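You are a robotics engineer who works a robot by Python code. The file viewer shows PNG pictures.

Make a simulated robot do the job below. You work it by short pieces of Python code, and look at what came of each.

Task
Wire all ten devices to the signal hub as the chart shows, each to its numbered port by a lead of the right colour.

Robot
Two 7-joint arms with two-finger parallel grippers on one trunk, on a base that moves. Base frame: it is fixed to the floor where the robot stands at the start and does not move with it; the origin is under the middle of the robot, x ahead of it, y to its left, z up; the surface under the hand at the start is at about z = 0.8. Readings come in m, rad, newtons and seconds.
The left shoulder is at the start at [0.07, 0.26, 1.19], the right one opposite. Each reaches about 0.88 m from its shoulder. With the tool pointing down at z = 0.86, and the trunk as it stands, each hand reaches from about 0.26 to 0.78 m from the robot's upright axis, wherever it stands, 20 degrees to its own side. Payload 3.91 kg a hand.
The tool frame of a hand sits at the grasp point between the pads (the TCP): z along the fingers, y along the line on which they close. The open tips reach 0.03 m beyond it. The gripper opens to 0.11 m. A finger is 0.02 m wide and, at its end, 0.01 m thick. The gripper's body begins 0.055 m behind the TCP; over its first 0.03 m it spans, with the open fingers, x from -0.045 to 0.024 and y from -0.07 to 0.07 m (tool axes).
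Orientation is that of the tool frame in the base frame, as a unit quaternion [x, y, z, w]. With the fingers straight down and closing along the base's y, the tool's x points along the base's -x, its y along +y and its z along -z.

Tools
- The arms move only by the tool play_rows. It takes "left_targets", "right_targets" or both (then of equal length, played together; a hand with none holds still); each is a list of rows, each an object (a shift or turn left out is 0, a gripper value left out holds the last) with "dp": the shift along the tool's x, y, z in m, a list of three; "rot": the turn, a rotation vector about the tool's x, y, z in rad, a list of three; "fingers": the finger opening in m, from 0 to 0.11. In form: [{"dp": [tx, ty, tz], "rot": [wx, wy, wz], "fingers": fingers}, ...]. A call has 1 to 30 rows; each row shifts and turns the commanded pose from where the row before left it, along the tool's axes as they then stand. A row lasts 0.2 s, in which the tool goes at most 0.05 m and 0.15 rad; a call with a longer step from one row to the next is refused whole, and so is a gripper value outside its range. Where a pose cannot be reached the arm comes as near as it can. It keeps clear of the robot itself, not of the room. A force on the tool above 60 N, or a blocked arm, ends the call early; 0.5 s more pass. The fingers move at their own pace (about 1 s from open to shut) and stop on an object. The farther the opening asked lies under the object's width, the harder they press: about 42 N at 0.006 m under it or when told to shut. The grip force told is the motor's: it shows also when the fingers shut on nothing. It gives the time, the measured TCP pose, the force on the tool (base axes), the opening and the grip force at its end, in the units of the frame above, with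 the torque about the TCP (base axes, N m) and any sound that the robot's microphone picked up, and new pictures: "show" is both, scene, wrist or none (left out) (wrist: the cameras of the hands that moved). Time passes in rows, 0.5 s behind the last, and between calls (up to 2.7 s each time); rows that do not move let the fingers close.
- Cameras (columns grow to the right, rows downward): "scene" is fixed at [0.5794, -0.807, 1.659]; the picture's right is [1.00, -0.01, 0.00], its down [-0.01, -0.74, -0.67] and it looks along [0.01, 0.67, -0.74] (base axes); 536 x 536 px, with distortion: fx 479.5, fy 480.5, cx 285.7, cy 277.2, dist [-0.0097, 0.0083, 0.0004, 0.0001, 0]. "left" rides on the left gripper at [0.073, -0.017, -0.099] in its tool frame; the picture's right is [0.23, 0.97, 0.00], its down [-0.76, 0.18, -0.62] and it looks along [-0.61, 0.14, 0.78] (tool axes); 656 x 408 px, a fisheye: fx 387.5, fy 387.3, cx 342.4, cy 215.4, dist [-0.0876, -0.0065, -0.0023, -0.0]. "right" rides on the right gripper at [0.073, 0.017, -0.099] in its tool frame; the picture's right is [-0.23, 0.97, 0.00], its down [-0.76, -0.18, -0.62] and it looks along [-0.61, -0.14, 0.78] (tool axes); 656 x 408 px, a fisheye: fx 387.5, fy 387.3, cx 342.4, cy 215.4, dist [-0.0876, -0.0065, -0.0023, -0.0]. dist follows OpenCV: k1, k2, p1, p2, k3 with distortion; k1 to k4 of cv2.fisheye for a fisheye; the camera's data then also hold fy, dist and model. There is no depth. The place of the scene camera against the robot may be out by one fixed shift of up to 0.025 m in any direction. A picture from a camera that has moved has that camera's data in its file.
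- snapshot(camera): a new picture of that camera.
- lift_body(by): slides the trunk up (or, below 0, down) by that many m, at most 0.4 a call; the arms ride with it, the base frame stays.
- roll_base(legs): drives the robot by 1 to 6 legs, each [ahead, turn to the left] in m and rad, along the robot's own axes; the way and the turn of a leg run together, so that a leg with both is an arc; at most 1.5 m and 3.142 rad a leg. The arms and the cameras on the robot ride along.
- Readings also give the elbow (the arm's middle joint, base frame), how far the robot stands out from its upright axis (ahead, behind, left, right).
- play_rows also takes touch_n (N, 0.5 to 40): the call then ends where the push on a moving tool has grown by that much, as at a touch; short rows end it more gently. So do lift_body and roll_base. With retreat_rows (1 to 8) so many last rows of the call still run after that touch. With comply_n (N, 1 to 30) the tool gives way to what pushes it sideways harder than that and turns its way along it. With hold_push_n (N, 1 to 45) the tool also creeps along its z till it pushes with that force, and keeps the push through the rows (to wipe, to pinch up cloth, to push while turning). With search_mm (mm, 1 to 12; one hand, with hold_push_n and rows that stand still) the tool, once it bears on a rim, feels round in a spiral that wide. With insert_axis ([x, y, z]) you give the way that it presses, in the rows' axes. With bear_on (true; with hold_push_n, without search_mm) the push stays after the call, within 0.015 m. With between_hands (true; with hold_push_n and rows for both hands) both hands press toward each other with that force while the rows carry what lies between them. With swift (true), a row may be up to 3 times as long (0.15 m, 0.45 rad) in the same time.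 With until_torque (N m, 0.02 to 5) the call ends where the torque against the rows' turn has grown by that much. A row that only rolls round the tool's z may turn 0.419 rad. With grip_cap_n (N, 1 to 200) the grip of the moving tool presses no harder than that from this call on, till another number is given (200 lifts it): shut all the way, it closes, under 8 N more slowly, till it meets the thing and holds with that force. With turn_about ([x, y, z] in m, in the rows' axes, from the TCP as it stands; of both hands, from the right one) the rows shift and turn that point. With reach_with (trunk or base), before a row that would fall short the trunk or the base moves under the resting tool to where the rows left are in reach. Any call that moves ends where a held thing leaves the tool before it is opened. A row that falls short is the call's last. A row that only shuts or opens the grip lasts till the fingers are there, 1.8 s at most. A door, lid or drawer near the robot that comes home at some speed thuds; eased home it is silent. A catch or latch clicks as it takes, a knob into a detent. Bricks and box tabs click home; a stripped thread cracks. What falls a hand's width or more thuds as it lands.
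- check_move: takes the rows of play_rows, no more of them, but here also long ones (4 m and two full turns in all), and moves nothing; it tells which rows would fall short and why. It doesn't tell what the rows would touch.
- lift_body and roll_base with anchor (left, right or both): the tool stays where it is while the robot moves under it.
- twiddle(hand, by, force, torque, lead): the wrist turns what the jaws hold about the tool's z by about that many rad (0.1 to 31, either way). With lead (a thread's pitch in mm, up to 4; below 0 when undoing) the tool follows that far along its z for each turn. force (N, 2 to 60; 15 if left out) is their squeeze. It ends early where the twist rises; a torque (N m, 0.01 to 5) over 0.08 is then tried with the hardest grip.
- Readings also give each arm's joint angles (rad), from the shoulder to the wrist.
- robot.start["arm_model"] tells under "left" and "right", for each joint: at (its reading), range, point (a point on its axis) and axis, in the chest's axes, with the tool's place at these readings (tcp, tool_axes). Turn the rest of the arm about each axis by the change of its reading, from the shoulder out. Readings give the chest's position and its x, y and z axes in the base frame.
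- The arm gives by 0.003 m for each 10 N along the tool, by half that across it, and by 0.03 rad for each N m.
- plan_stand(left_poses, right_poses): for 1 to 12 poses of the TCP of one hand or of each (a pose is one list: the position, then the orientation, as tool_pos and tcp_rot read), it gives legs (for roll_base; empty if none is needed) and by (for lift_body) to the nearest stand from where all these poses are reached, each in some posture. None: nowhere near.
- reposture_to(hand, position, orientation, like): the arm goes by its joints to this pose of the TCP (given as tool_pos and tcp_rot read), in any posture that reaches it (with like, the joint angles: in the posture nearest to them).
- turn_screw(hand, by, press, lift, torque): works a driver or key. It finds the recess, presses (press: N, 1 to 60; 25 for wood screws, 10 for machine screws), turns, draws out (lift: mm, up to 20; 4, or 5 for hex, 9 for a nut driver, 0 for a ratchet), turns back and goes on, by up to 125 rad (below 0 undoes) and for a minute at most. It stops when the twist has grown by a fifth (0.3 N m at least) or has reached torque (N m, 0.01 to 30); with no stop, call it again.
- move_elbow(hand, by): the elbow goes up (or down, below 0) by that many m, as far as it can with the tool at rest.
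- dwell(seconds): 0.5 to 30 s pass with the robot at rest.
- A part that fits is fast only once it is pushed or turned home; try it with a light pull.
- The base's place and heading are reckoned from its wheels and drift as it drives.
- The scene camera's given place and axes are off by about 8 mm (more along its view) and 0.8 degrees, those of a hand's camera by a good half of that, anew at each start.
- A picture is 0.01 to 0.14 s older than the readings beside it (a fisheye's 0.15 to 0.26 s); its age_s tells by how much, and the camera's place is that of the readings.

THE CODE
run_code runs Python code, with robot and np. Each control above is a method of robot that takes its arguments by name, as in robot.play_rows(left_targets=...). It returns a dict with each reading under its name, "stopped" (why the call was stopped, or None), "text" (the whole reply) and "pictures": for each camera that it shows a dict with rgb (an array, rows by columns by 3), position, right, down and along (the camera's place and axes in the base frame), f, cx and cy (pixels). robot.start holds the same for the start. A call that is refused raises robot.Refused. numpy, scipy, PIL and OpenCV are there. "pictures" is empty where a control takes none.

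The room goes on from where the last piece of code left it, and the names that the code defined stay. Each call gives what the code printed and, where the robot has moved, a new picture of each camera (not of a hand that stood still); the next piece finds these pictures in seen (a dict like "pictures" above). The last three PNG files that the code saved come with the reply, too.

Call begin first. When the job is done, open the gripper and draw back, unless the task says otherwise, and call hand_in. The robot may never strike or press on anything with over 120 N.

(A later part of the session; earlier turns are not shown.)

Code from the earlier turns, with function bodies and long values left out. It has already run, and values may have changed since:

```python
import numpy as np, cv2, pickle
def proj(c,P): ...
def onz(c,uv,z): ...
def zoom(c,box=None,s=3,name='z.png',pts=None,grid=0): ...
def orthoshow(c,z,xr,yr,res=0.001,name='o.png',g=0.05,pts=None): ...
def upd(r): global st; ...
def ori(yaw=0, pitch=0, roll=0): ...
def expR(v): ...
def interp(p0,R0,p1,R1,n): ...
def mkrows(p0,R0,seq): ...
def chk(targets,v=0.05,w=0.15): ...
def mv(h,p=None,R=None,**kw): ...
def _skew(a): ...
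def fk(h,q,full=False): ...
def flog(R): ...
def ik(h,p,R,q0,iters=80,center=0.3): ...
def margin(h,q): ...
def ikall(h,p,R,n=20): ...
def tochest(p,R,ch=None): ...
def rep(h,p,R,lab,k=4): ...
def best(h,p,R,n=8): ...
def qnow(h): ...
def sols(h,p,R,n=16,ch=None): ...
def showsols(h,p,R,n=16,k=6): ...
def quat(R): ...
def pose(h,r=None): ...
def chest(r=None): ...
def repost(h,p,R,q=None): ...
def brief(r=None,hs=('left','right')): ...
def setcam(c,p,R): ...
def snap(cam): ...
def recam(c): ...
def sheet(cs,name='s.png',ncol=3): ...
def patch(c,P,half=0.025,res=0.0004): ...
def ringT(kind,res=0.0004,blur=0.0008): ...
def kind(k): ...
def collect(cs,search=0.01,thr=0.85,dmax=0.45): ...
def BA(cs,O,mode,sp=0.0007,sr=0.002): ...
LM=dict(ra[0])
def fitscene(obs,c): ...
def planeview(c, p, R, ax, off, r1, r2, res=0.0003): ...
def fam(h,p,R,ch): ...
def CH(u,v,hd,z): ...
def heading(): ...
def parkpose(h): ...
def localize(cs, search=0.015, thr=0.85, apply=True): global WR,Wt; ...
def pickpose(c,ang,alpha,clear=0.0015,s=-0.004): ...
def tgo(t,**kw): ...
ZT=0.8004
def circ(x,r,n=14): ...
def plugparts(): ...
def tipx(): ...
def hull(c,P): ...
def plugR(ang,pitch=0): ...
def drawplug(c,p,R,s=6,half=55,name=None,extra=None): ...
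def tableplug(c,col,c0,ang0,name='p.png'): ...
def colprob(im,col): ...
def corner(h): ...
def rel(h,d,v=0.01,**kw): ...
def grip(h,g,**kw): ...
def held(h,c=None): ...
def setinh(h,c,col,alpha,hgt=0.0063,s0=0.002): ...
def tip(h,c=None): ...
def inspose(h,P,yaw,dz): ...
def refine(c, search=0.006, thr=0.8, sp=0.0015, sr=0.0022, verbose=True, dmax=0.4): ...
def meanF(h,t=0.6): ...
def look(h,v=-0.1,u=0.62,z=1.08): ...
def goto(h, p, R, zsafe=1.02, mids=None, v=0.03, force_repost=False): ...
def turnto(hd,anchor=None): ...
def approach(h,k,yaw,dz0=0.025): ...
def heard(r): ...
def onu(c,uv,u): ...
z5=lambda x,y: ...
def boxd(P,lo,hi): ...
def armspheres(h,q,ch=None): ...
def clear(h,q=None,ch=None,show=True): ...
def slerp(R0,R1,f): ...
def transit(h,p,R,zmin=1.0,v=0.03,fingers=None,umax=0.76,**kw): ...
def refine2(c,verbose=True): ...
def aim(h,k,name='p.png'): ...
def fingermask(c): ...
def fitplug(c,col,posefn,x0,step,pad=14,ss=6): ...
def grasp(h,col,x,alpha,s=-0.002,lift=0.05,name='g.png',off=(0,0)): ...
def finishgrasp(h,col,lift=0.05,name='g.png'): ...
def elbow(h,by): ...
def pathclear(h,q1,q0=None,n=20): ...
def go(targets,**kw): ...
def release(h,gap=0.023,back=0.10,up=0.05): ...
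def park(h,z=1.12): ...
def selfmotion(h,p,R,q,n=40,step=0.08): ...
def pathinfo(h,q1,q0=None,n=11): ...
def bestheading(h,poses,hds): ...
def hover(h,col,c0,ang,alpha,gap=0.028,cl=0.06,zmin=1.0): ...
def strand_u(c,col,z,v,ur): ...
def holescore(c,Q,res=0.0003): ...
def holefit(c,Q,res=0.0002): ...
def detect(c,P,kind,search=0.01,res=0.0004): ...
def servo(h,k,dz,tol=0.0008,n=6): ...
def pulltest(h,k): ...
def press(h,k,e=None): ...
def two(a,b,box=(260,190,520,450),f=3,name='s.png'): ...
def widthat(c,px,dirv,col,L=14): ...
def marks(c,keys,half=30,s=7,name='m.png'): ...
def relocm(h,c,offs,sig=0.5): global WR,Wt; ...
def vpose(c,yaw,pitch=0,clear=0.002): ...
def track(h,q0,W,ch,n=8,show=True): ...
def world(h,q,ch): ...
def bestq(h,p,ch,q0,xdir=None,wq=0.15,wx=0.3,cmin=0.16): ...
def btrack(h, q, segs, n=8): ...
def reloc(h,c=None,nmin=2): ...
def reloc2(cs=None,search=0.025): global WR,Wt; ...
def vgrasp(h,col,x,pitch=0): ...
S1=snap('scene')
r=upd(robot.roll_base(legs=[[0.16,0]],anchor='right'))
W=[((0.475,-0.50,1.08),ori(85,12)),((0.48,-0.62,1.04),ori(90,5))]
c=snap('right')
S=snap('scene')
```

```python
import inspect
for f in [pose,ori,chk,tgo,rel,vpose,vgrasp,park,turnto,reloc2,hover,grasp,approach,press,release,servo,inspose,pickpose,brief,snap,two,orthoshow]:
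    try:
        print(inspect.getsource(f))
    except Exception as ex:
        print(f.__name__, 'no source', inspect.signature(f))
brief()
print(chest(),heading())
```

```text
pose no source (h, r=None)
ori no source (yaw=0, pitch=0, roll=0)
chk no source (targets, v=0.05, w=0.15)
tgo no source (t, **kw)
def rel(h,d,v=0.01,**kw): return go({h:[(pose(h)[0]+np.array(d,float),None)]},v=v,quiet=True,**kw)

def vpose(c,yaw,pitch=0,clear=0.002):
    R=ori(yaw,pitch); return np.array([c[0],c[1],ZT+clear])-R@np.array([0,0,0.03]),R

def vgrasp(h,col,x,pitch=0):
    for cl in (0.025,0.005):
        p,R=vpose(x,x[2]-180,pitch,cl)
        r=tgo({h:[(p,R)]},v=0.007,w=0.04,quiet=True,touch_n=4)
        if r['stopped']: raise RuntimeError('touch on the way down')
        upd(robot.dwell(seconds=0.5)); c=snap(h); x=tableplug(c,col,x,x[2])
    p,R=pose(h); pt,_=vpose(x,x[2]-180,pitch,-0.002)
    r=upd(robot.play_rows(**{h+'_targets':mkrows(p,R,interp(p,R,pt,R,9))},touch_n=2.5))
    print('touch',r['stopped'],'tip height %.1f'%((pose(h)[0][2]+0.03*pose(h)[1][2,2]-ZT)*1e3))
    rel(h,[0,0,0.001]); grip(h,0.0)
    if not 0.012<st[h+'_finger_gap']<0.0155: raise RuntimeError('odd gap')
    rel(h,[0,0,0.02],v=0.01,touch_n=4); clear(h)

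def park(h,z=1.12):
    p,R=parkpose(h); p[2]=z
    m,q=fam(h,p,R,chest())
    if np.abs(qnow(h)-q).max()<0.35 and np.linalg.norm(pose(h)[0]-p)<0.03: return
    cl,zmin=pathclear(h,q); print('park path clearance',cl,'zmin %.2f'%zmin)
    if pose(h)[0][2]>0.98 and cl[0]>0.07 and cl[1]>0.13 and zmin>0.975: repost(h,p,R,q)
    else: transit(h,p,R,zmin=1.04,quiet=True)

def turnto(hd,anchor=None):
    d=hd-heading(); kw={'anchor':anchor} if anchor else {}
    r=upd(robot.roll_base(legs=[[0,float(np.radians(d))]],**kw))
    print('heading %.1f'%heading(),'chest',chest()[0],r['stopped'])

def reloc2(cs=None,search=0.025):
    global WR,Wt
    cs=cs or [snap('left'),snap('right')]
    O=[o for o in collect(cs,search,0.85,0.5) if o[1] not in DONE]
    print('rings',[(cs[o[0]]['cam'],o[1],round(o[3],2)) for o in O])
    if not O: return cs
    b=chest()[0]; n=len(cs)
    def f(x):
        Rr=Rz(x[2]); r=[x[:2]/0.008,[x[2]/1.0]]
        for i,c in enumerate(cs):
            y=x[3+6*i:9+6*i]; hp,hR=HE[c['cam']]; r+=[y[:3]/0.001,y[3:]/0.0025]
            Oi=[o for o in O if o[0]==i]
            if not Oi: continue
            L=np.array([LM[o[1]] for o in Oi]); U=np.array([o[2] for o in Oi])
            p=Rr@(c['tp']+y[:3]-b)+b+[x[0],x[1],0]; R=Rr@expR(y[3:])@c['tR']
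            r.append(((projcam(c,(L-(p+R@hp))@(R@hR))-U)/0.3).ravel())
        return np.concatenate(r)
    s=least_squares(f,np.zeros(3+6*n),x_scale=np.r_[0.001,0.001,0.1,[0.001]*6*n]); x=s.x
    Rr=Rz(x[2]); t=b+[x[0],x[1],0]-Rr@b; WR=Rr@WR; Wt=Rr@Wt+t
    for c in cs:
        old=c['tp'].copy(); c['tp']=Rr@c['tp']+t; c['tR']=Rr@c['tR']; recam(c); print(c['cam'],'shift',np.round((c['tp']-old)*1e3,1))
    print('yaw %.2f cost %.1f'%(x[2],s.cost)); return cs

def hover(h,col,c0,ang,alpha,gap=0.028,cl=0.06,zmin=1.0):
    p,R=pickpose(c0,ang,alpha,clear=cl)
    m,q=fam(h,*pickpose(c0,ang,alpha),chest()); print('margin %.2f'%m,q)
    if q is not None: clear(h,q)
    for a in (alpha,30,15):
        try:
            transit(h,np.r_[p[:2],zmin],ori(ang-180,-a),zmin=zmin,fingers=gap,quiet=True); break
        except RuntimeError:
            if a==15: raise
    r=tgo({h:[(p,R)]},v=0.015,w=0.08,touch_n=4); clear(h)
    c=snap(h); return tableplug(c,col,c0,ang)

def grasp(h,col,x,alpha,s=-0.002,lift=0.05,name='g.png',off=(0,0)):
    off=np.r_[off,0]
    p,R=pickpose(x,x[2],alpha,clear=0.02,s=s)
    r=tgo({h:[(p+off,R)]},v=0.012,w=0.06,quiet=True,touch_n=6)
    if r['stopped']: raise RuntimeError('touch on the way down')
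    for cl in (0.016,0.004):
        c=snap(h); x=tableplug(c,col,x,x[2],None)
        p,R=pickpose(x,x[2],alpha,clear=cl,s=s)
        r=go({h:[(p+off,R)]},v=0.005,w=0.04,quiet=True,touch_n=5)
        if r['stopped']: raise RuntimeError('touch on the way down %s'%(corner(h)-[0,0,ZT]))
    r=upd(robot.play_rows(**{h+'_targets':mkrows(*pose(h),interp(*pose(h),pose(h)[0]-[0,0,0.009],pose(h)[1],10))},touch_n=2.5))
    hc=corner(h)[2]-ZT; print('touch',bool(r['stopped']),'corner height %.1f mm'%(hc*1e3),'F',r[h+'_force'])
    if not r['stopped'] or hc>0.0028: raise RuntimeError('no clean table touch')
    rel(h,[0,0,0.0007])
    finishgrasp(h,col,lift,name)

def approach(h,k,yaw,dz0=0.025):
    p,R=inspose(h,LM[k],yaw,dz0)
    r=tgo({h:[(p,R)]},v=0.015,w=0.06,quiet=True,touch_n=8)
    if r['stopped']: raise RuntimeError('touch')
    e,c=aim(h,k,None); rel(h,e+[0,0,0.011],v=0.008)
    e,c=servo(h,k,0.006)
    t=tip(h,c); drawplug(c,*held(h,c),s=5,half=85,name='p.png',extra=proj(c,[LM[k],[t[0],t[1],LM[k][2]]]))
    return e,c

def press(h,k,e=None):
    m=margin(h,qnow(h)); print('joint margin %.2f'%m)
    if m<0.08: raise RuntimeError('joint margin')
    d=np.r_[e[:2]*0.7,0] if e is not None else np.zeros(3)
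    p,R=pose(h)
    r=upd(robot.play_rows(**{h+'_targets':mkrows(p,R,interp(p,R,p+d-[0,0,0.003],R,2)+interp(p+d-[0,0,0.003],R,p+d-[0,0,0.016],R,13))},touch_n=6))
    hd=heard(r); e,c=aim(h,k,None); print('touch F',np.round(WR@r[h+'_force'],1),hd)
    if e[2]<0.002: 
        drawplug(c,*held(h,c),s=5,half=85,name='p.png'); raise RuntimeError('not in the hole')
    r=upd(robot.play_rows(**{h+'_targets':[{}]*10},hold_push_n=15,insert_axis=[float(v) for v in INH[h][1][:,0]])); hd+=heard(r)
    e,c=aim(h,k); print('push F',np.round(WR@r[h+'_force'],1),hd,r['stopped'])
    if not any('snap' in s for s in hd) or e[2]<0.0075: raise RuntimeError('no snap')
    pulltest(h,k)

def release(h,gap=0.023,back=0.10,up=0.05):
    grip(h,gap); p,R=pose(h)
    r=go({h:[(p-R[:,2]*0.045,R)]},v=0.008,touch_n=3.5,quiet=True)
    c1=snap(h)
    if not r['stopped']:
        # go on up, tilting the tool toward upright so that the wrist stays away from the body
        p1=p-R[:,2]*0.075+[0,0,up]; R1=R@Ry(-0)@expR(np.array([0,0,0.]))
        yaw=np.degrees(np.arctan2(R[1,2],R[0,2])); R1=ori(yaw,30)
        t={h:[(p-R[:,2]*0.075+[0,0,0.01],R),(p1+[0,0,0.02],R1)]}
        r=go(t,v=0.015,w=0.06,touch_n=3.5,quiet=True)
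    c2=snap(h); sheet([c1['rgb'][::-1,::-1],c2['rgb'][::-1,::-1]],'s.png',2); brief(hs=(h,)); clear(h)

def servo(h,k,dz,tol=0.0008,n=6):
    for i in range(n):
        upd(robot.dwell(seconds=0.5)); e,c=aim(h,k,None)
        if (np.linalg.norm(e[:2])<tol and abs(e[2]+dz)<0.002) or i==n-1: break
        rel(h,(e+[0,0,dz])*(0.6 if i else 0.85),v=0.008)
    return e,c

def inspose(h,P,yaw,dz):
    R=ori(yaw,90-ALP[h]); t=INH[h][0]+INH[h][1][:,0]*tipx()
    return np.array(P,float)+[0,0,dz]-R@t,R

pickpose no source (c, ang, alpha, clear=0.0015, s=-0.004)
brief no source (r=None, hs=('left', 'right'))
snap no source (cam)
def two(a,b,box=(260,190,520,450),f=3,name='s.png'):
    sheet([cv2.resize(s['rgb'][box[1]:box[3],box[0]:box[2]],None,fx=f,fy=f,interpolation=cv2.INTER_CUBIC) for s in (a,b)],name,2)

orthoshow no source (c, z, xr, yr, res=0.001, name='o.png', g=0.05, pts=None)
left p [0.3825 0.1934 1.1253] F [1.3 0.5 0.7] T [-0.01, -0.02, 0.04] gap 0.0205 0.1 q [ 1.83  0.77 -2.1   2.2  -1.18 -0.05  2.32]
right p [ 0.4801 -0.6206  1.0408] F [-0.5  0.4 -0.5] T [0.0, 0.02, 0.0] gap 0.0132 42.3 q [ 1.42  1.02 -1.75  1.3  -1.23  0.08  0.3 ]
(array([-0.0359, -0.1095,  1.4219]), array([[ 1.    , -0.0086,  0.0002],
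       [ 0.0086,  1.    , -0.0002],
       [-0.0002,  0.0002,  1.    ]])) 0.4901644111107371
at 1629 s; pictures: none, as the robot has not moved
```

```python
S=snap('scene'); cR=snap('right'); cL=snap('left')
orthoshow(S,0.807,(0.3,1.05),(-0.8,0.5),0.0008,'o.png')
sheet([cL['rgb'],cR['rgb']],'s.png',2)
from PIL import Image
Image.fromarray(cv2.resize(S['rgb'],None,fx=2,fy=2,interpolation=cv2.INTER_CUBIC)).save('sc.png')
t={'right':[(np.array([0.48,-0.67,0.92]),ori(90,3)),vpose((0.48,-0.69),90)]}
print(chk(t))
```

```text
every row is in reach
at 1629 s; pictures: scene, o.png, s.png, sc.png
```

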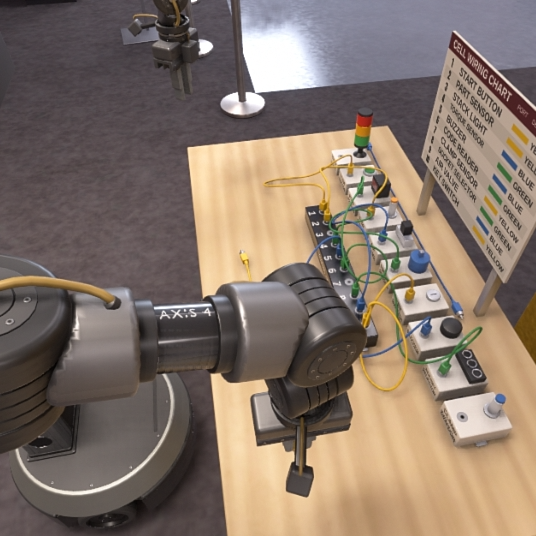

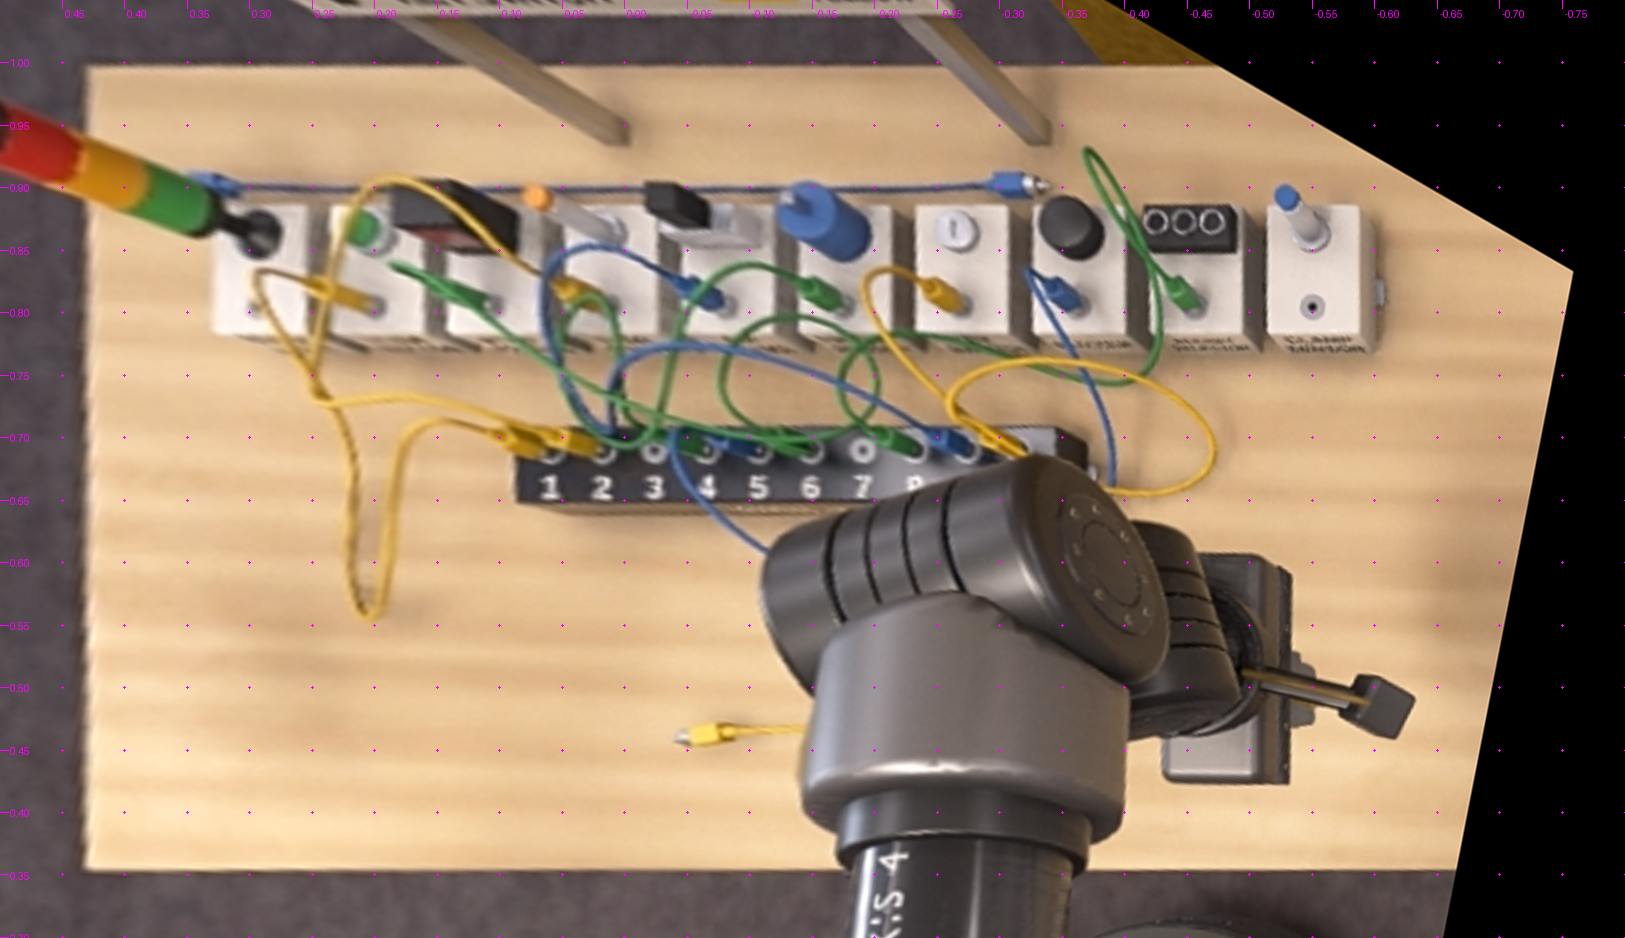

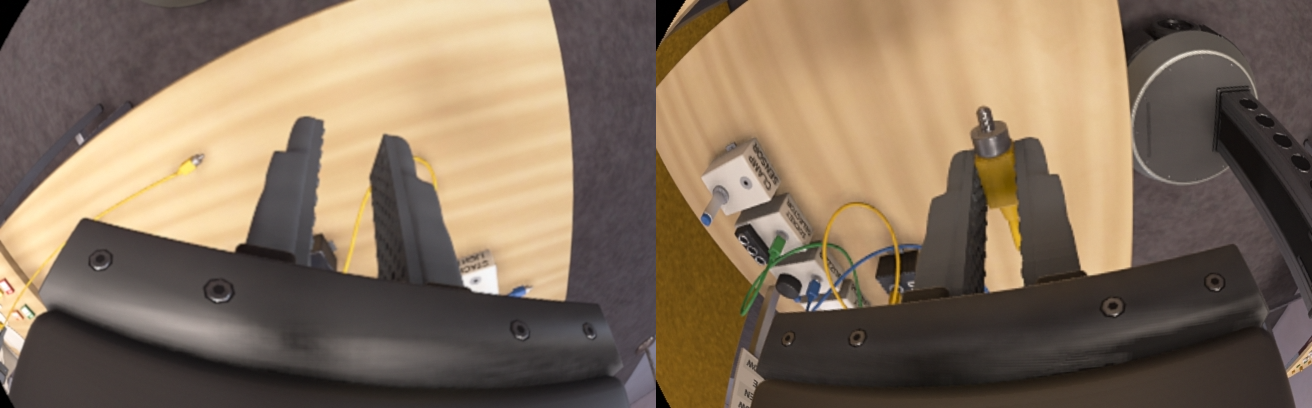

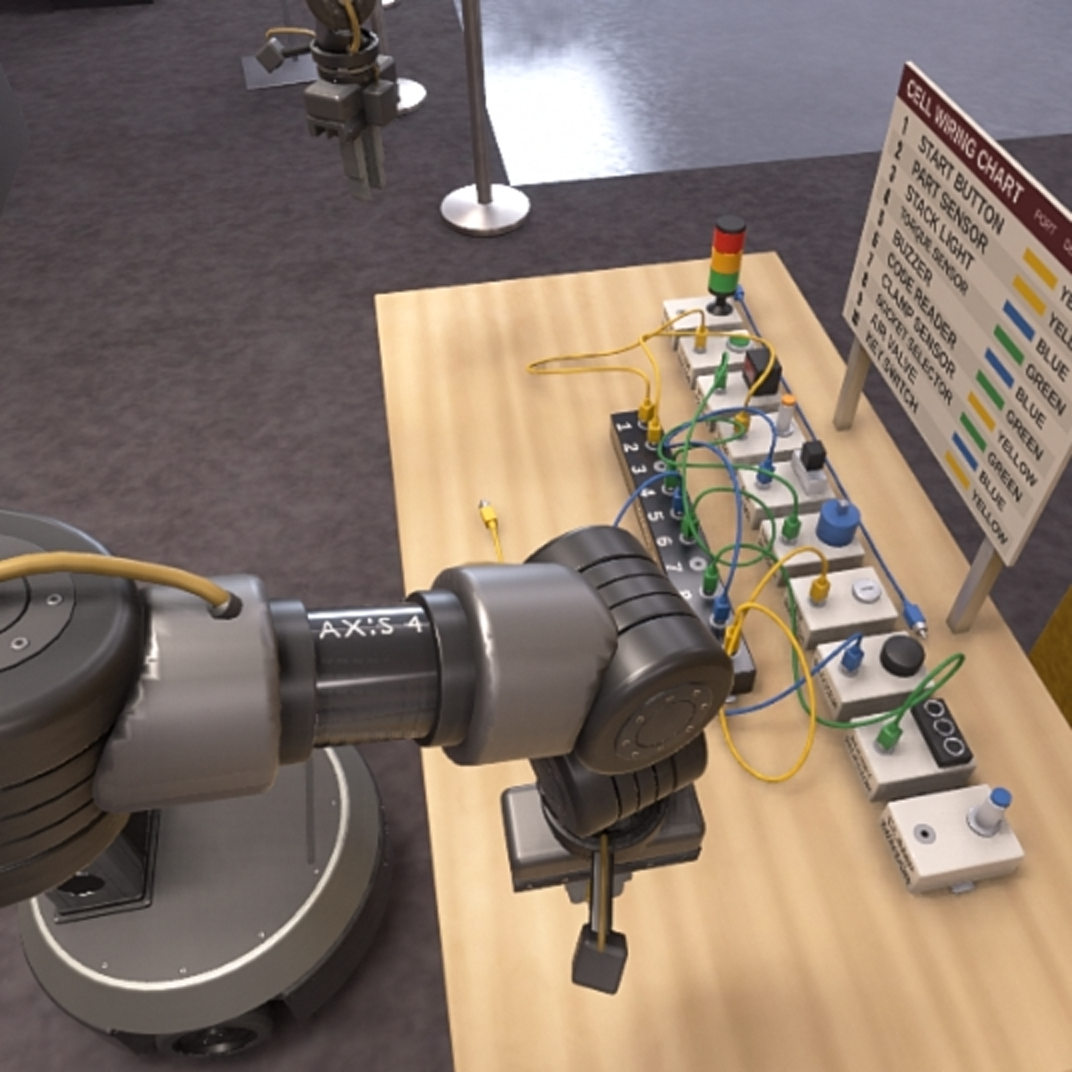

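```python
h='right'
r=tgo({h:[(np.array([0.48,-0.665,0.92]),ori(90,3)),vpose((0.48,-0.68),90,0,0.015)]},v=0.015,w=0.06,touch_n=4)
print(r['stopped'])
p,R=pose(h); pt,_=vpose((0.48,-0.68),90,0,-0.006)
r=upd(robot.play_rows(**{h+'_targets':mkrows(p,R,interp(p,R,pt,R,16))},touch_n=2.5))
print('touch',r['stopped'],'tip height %.1f'%((pose(h)[0][2]+0.03*pose(h)[1][2,2]-ZT)*1e3), r['right_force'])
cR=snap('right'); sheet([cR['rgb']],'s.png',1)
```

```text
right at [ 0.4791 -0.6814  0.8464] err 1.9 mm 0.4 deg F [-0.2, -0.7, 0.6] q [ 1.01  0.64 -1.92  0.42 -0.83  0.37  0.01]
None
touch stopped in row 13 (right hand): the force on the tool changed by as much as was asked; the commanded pose now lies on the row's line, as far along as the tool got tip height 2.6 [0.5, -0.7, 0.8]
at 1641 s; pictures: scene, right, s.png
```

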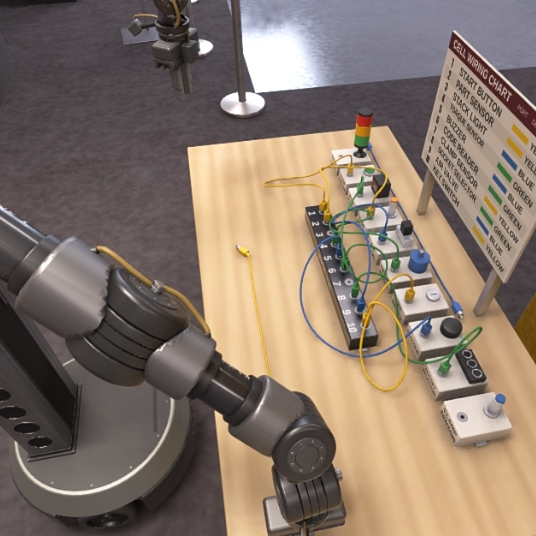

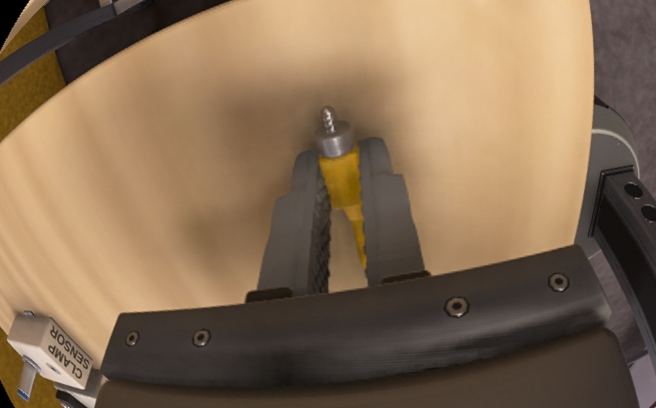

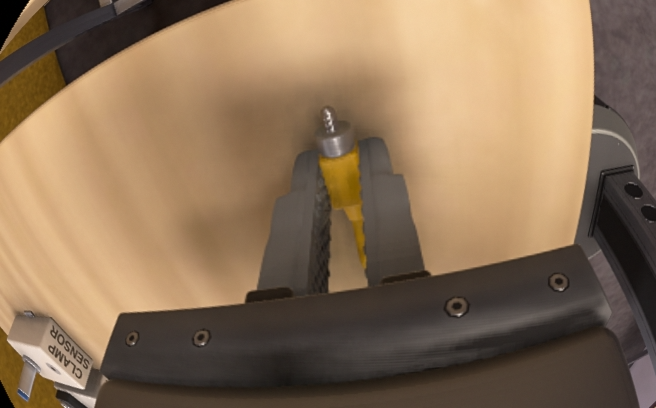

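```python
rel(h,[0,0,0.0007]); grip(h,0.028)
upd(robot.dwell(seconds=0.5))
rel(h,[0,0,0.06],v=0.012,touch_n=4)
c1=snap(h)
r=tgo({h:[(np.array([0.47,-0.62,1.05]),ori(80,3))]},v=0.025,w=0.08,touch_n=4)
park(h)
S=snap('scene'); orthoshow(S,0.807,(0.3,1.05),(-0.8,0.5),0.0008,'o.png'); sheet([c1['rgb']],'s.png',1); brief()
```

```text
right p [ 0.4805 -0.6779  0.832 ] F [ 0.3  0.  -0.1] T [0.0, 0.02, 0.05] gap 0.0275 0.0 q [ 0.98  0.56 -2.09  0.29 -0.72  0.53  0.12]
right at [ 0.4715 -0.6218  1.0505] err 2.4 mm 0.6 deg F [-0.4, -0.7, -0.2] q [ 1.43  1.04 -1.74  1.37 -1.25  0.04  0.52]
park path clearance [0.1757 0.3018] zmin 1.05
right p [ 0.3855 -0.4042  1.1192] F [ 0.3  0.4 -0.3] T [-0.01, 0.0, 0.02] gap 0.0275 0.1 q [ 1.82  0.77 -2.1   2.2  -1.18 -0.06  2.32]
left p [0.3827 0.1935 1.1251] F [0.4 0.1 0.4] T [-0.02, -0.01, 0.01] gap 0.0205 0.0 q [ 1.83  0.77 -2.1   2.19 -1.18 -0.05  2.32]
right p [ 0.3855 -0.4042  1.1192] F [ 0.3  0.4 -0.3] T [-0.01, 0.0, 0.02] gap 0.0275 0.1 q [ 1.82  0.77 -2.1   2.2  -1.18 -0.06  2.32]
at 1655 s; pictures: scene, right, o.png, s.png
```

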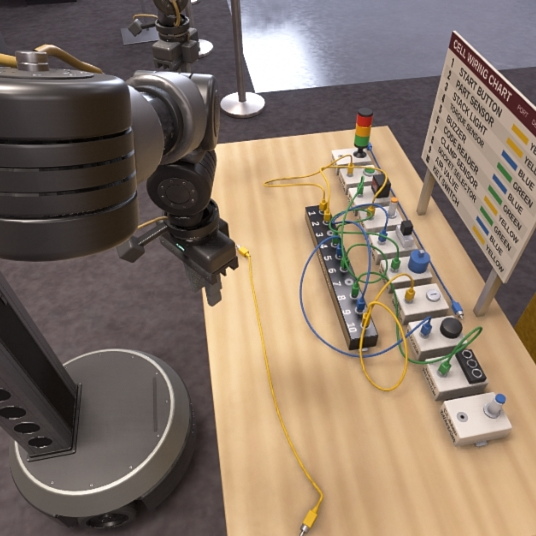

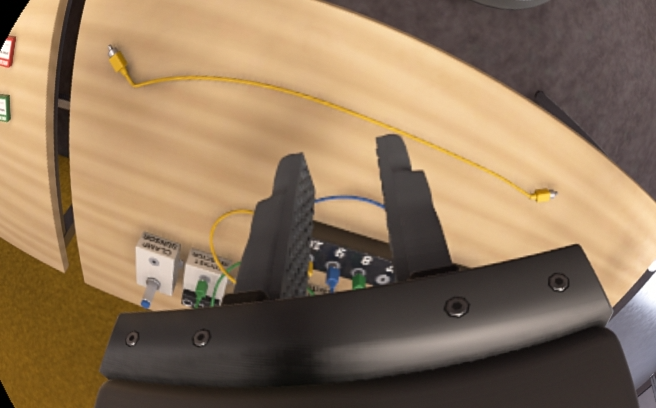

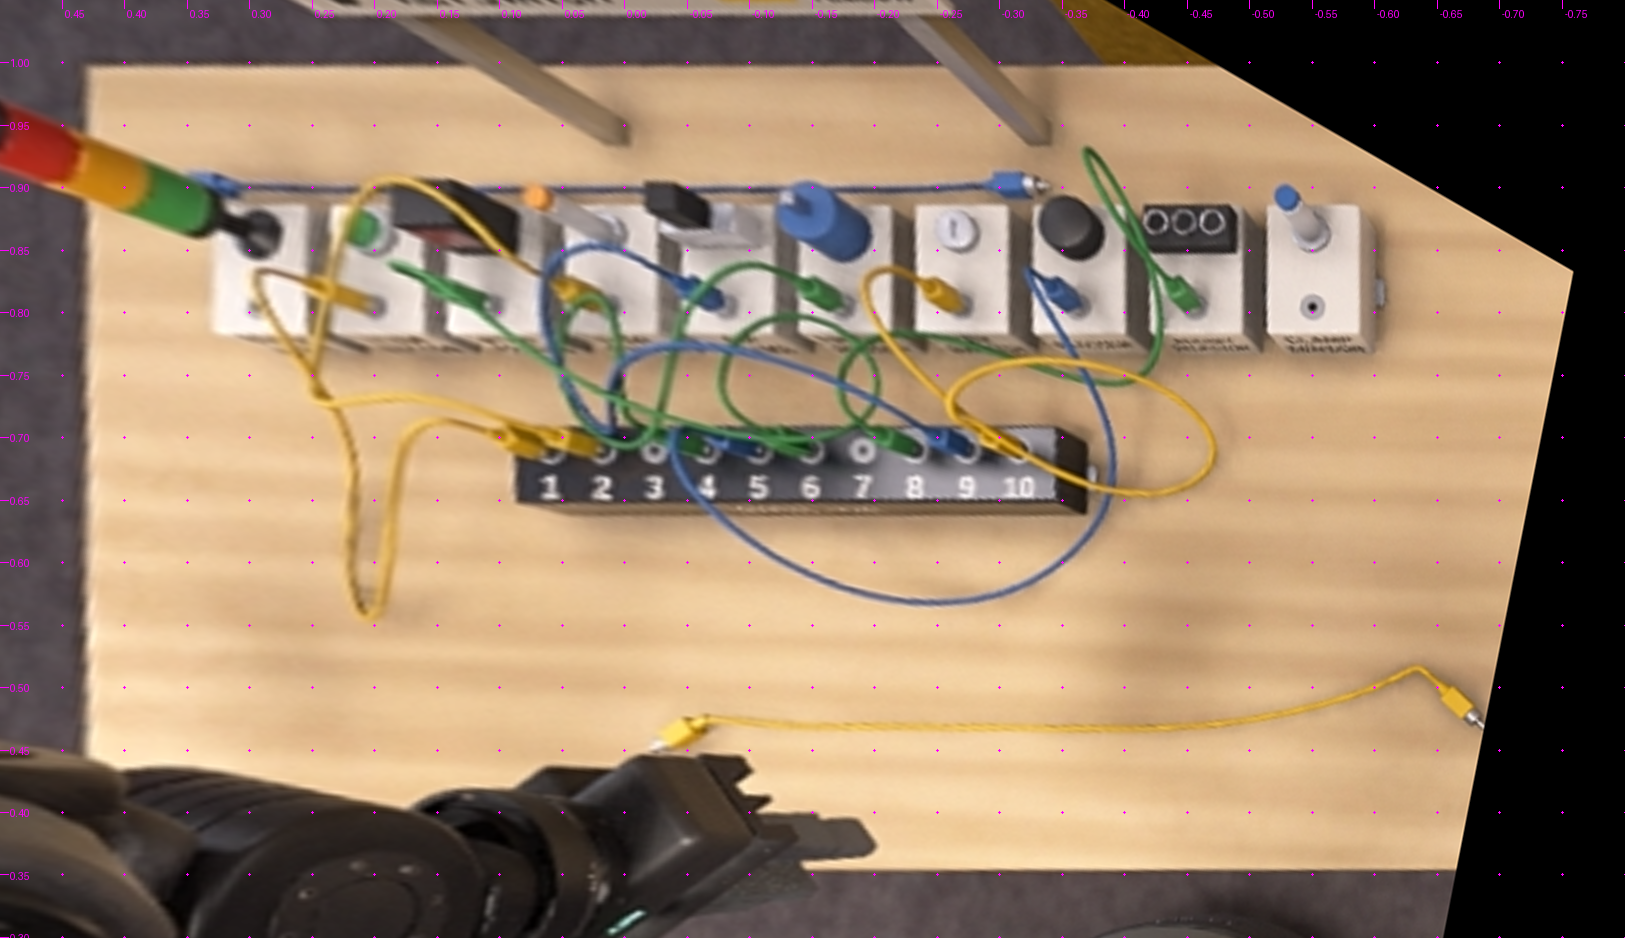

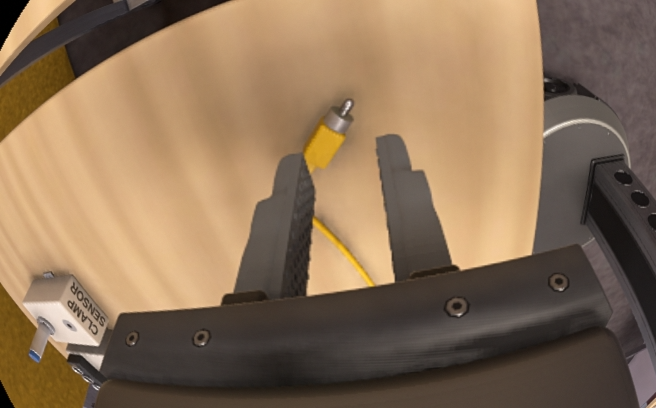

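```python
cp=chest()[0]
for u in (0.02,0.09):
  print('u',u)
  for hd in (-40,-30,-20,-10,0):
    ch=CH(u,-0.109,hd,1.42)
    rs=[fam('left',p,R,ch) for p,R in [pickpose((0.463,-0.046),125,45),inspose('left',LM[7],-6,0.0),inspose('left',LM[7],-6,0.1)]]
    print(hd,[('%.2f'%m,None if q is None else 'j2=%.2f'%q[1]) for m,q in rs])
for u in (0.02,0.09):
  print('u',u)
  for hd in (-20,-10,0,10,20,30):
    ch=CH(u,-0.109,hd,1.42)
    rs=[fam('right',p,R,ch) for p,R in [pickpose((0.487,-0.666),-132,45),inspose('right',LM['clamp'],0,0.0),inspose('right',LM['clamp'],-20,0.0)]]
    print(hd,[('%.2f'%m,None if q is None else 'j2=%.2f'%q[1]) for m,q in rs])
```

```text
u 0.02
-40 [('0.22', 'j2=0.29'), ('0.75', 'j2=0.64'), ('0.53', 'j2=0.68')]
-30 [('0.10', 'j2=-0.03'), ('0.82', 'j2=0.43'), ('0.60', 'j2=0.50')]
-20 [('-1.00', None), ('0.62', 'j2=0.21'), ('0.69', 'j2=0.30')]
-10 [('-1.00', None), ('0.37', 'j2=-0.03'), ('0.48', 'j2=0.08')]
0 [('-1.00', None), ('0.04', 'j2=-0.36'), ('0.25', 'j2=-0.15')]
u 0.09
-40 [('0.28', 'j2=0.31'), ('0.58', 'j2=0.62'), ('0.36', 'j2=0.65')]
-30 [('0.20', 'j2=0.07'), ('0.65', 'j2=0.44'), ('0.42', 'j2=0.47')]
-20 [('0.07', 'j2=-0.21'), ('0.65', 'j2=0.25'), ('0.51', 'j2=0.30')]
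-10 [('-1.00', None), ('0.45', 'j2=0.05'), ('0.52', 'j2=0.12')]
0 [('-1.00', None), ('0.23', 'j2=-0.17'), ('0.32', 'j2=-0.08')]
u 0.02
-20 [('-1.00', None), ('-1.00', None), ('-1.00', None)]
-10 [('-1.00', None), ('-1.00', None), ('-1.00', None)]
0 [('-1.00', None), ('-1.00', None), ('-1.00', None)]
10 [('-1.00', None), ('0.62', 'j2=0.74'), ('0.69', 'j2=0.69')]
20 [('-1.00', None), ('0.84', 'j2=1.00'), ('0.92', 'j2=0.96')]
30 [('0.38', 'j2=0.84'), ('0.94', 'j2=1.19'), ('0.81', 'j2=1.17')]
u 0.09
-20 [('-1.00', None), ('-1.00', None), ('-1.00', None)]
-10 [('-1.00', None), ('0.49', 'j2=0.36'), ('0.57', 'j2=0.32')]
0 [('-1.00', None), ('0.85', 'j2=0.70'), ('0.91', 'j2=0.63')]
10 [('0.24', 'j2=0.58'), ('1.05', 'j2=0.95'), ('1.11', 'j2=0.89')]
20 [('0.34', 'j2=0.83'), ('1.12', 'j2=1.16'), ('0.99', 'j2=1.11')]
30 [('0.41', 'j2=1.01'), ('1.00', 'j2=1.30'), ('0.76', 'j2=1.28')]
at 1655 s; pictures: none, as the robot has not moved
```

```python
r=upd(robot.roll_base(legs=[[0.125,0]],touch_n=4)); print(r['stopped'],chest()[0],heading())
cs=reloc2()
sheet([c['rgb'] for c in cs],'s.png',2)
```

```text
None [ 0.0899 -0.1069  1.4235] 0.6654279646294052
rings []
at 1658 s; pictures: scene, right, left, s.png
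```

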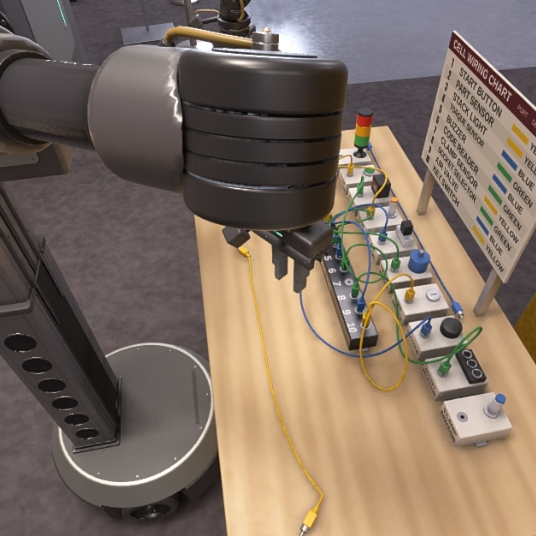

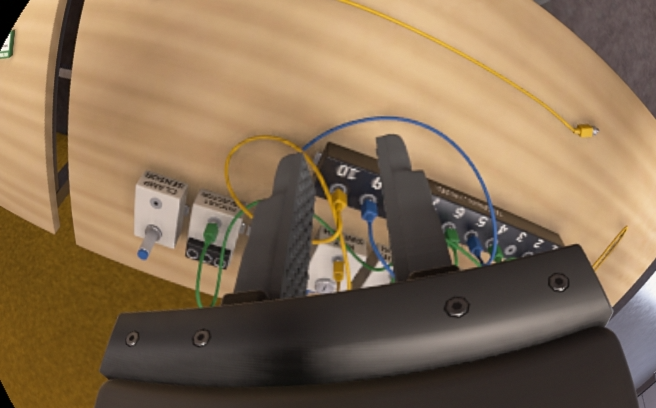

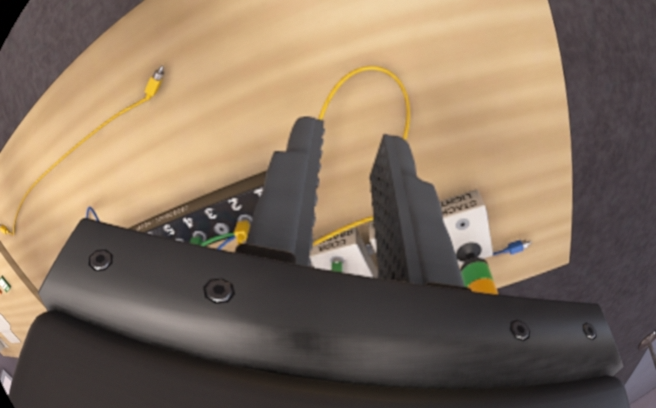

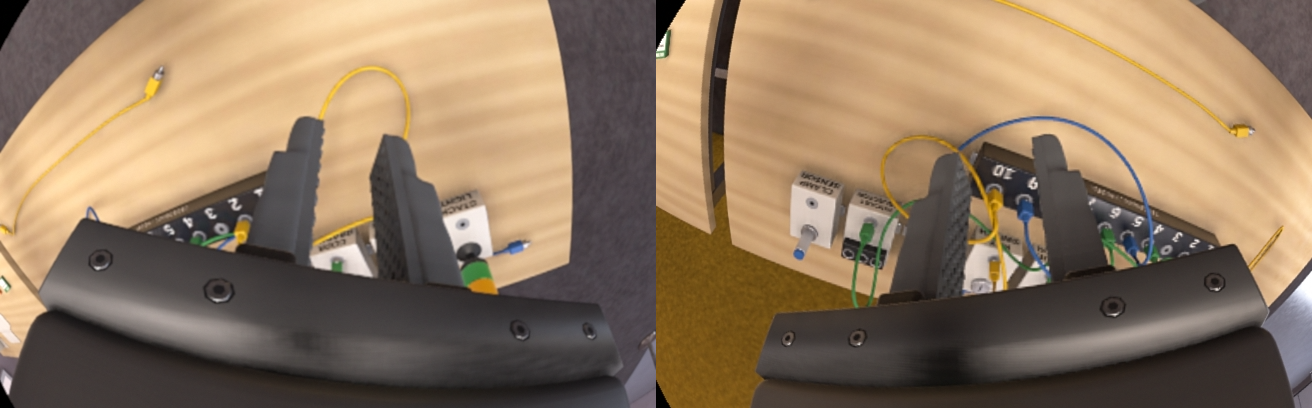

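```python
marks(cs[0],[3,'stack'],half=40,s=6,name='m.png'); marks(cs[1],[3,'clamp'],half=40,s=6,name='m2.png')
print(proj(cs[0],[LM[3],LM['stack']]),proj(cs[1],[LM[3],LM['clamp']]))
```

```text
[[216.5298 224.6767]
 [458.7036 221.3457]] [[510.7193 246.2627]
 [153.2243 197.2095]]
at 1658 s; pictures: m.png, m2.png
```

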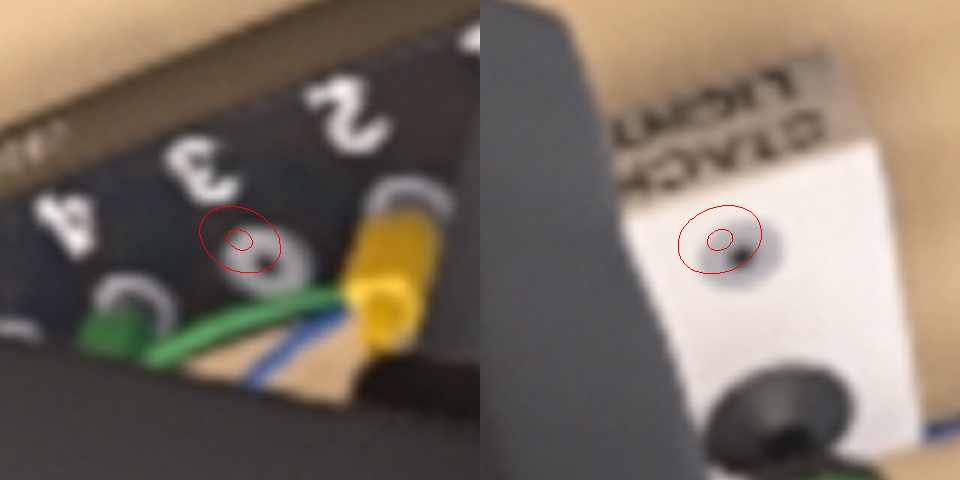

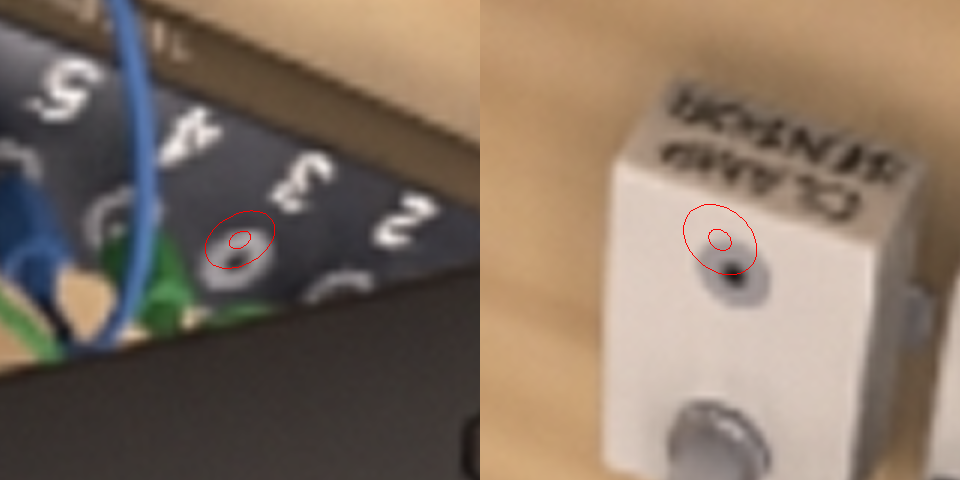

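```python
relocm('left',cs[0],{3:(4.2,3.3),'stack':(3.5,2.5)})
c=snap('right'); print(proj(c,[LM[3],LM['clamp']]), 'seen', (510.7-0.7,246.3+3.2),(153.2+2.2,197.2+5.2))
turnto(-42)
S=snap('scene'); orthoshow(S,0.807,(0.3,1.05),(-0.8,0.5),0.0008,'o.png')
c=snap('left'); sheet([c['rgb']],'s.png',1)
```

```text
hand shift [-5.2 -2.6  0. ] yaw -0.21 px 0.09 arm [-0.2 -0.1 -0.4  0.2  1.  -0.4]
[[509.8327 249.5578]
 [155.0427 202.3023]] seen (510.0, 249.5) (155.39999999999998, 202.39999999999998)
heading -41.3 chest [ 0.0828 -0.1086  1.4231] None
at 1661 s; pictures: scene, right, left, o.png, s.png
```

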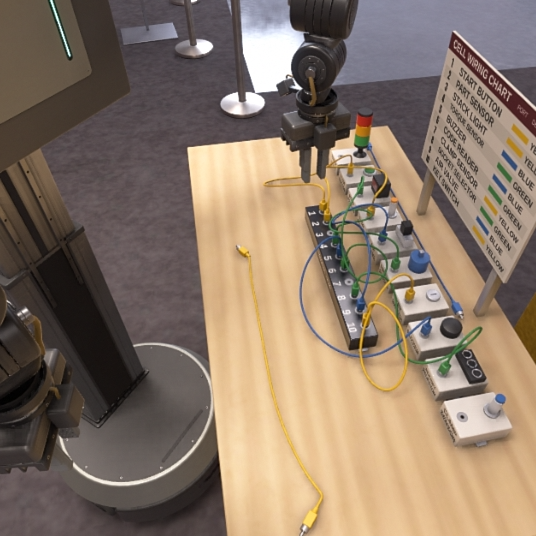

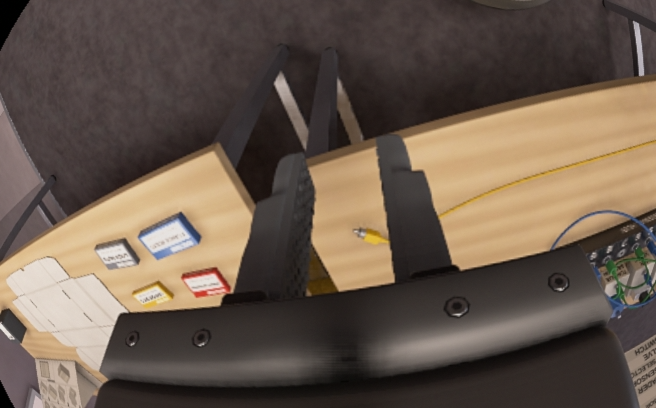

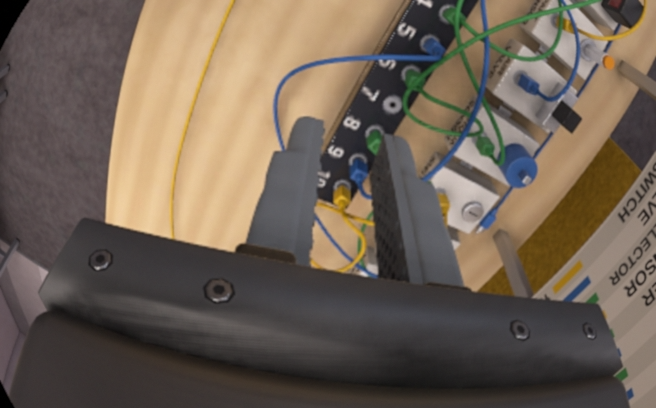

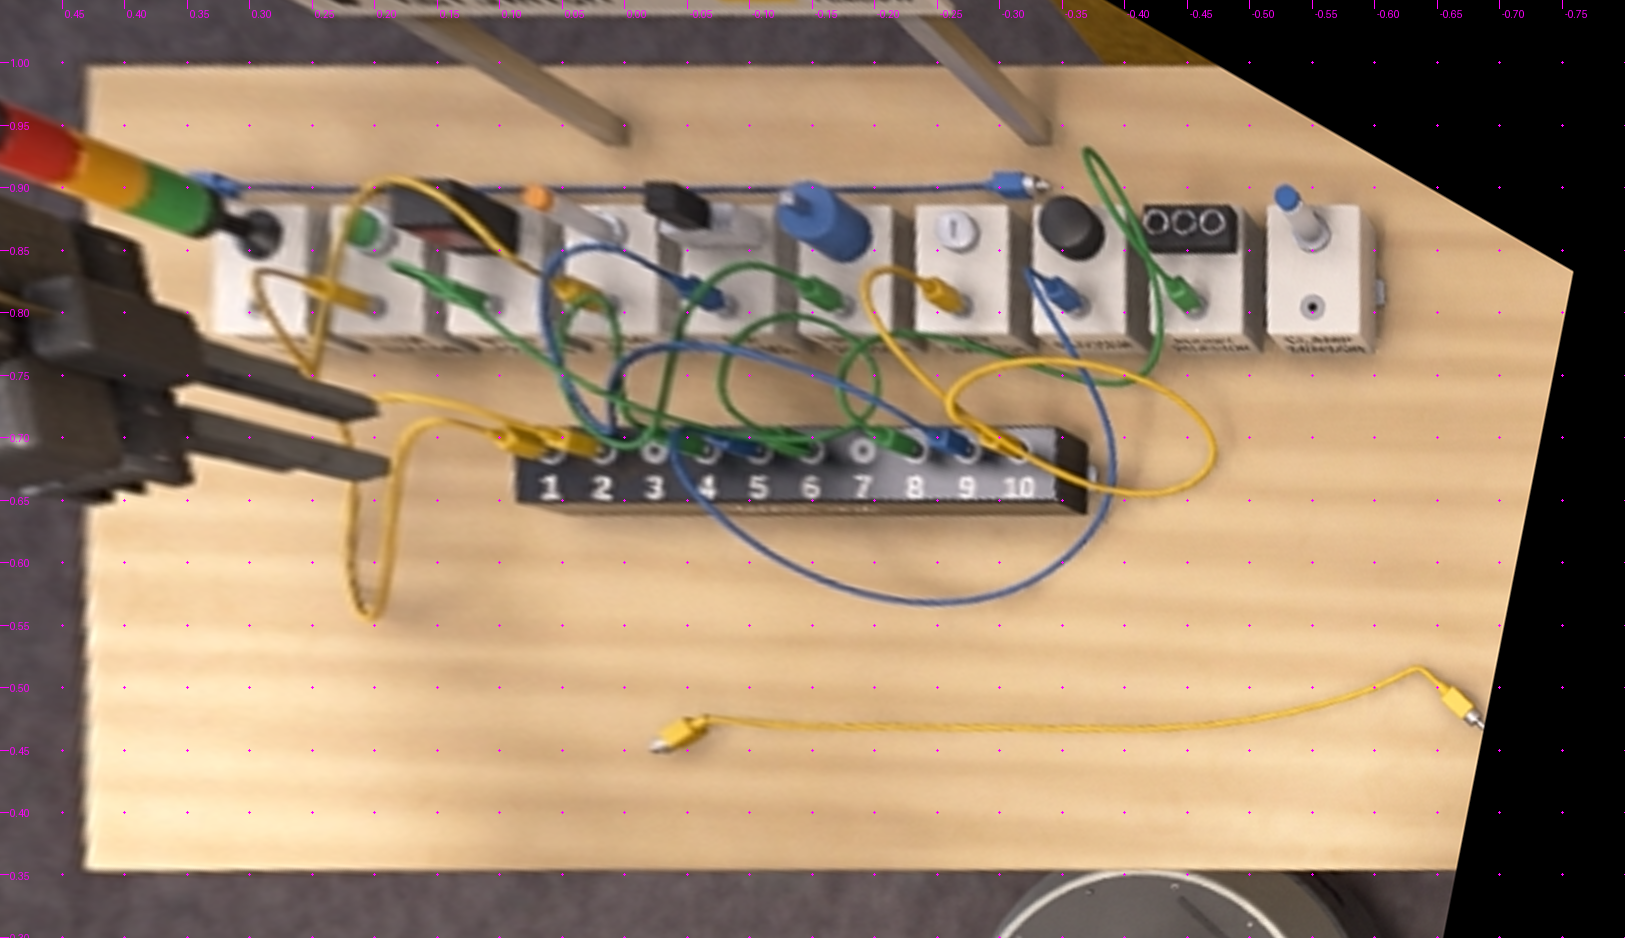

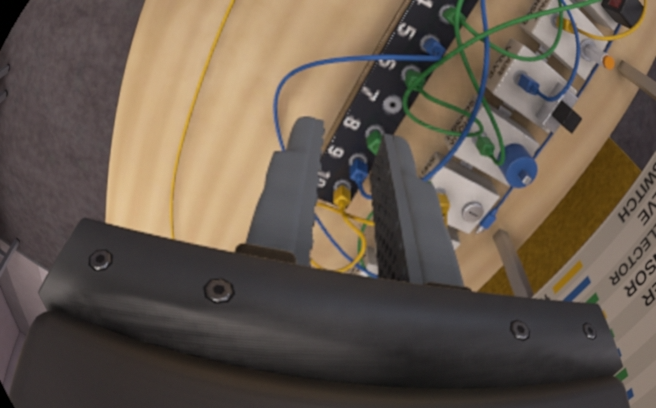

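```python
h='left'
marks(c,[7],half=40,s=6,name='m.png')
x=hover(h,'y',(0.463,-0.046),122,45,cl=0.05); print(x)
```

```text
margin 0.27 [ 1.0325  0.3103 -2.2683  1.2746 -1.1969  0.2639  2.3013]
  clearance arm [('table', 0.068), ('hub', 0.096), ('devs', 0.196)]
  clearance grip [('table', 0.039), ('hub', 0.082), ('devs', 0.203)]
left at [ 0.4748 -0.0636  0.997 ] err 4.3 mm 0.5 deg F [-0.4, -0.3, -0.4] q [ 1.4   0.48 -2.25  1.91 -1.26  0.32  2.65]
left at [ 0.4688 -0.059   0.8802] err 4.7 mm 0.2 deg F [-0.7, -0.5, 1.2] q [ 1.16  0.38 -2.29  1.53 -1.18  0.26  2.44]
  clearance arm [('table', 0.118), ('hub', 0.134), ('chart', 0.216)]
  clearance grip [('table', 0.089), ('hub', 0.109), ('devs', 0.223)]
plug [  0.4616  -0.0458 121.5903] cover 0.98
[  0.4616  -0.0458 121.5903]
at 1669 s; pictures: scene, left, m.png, p.png
```

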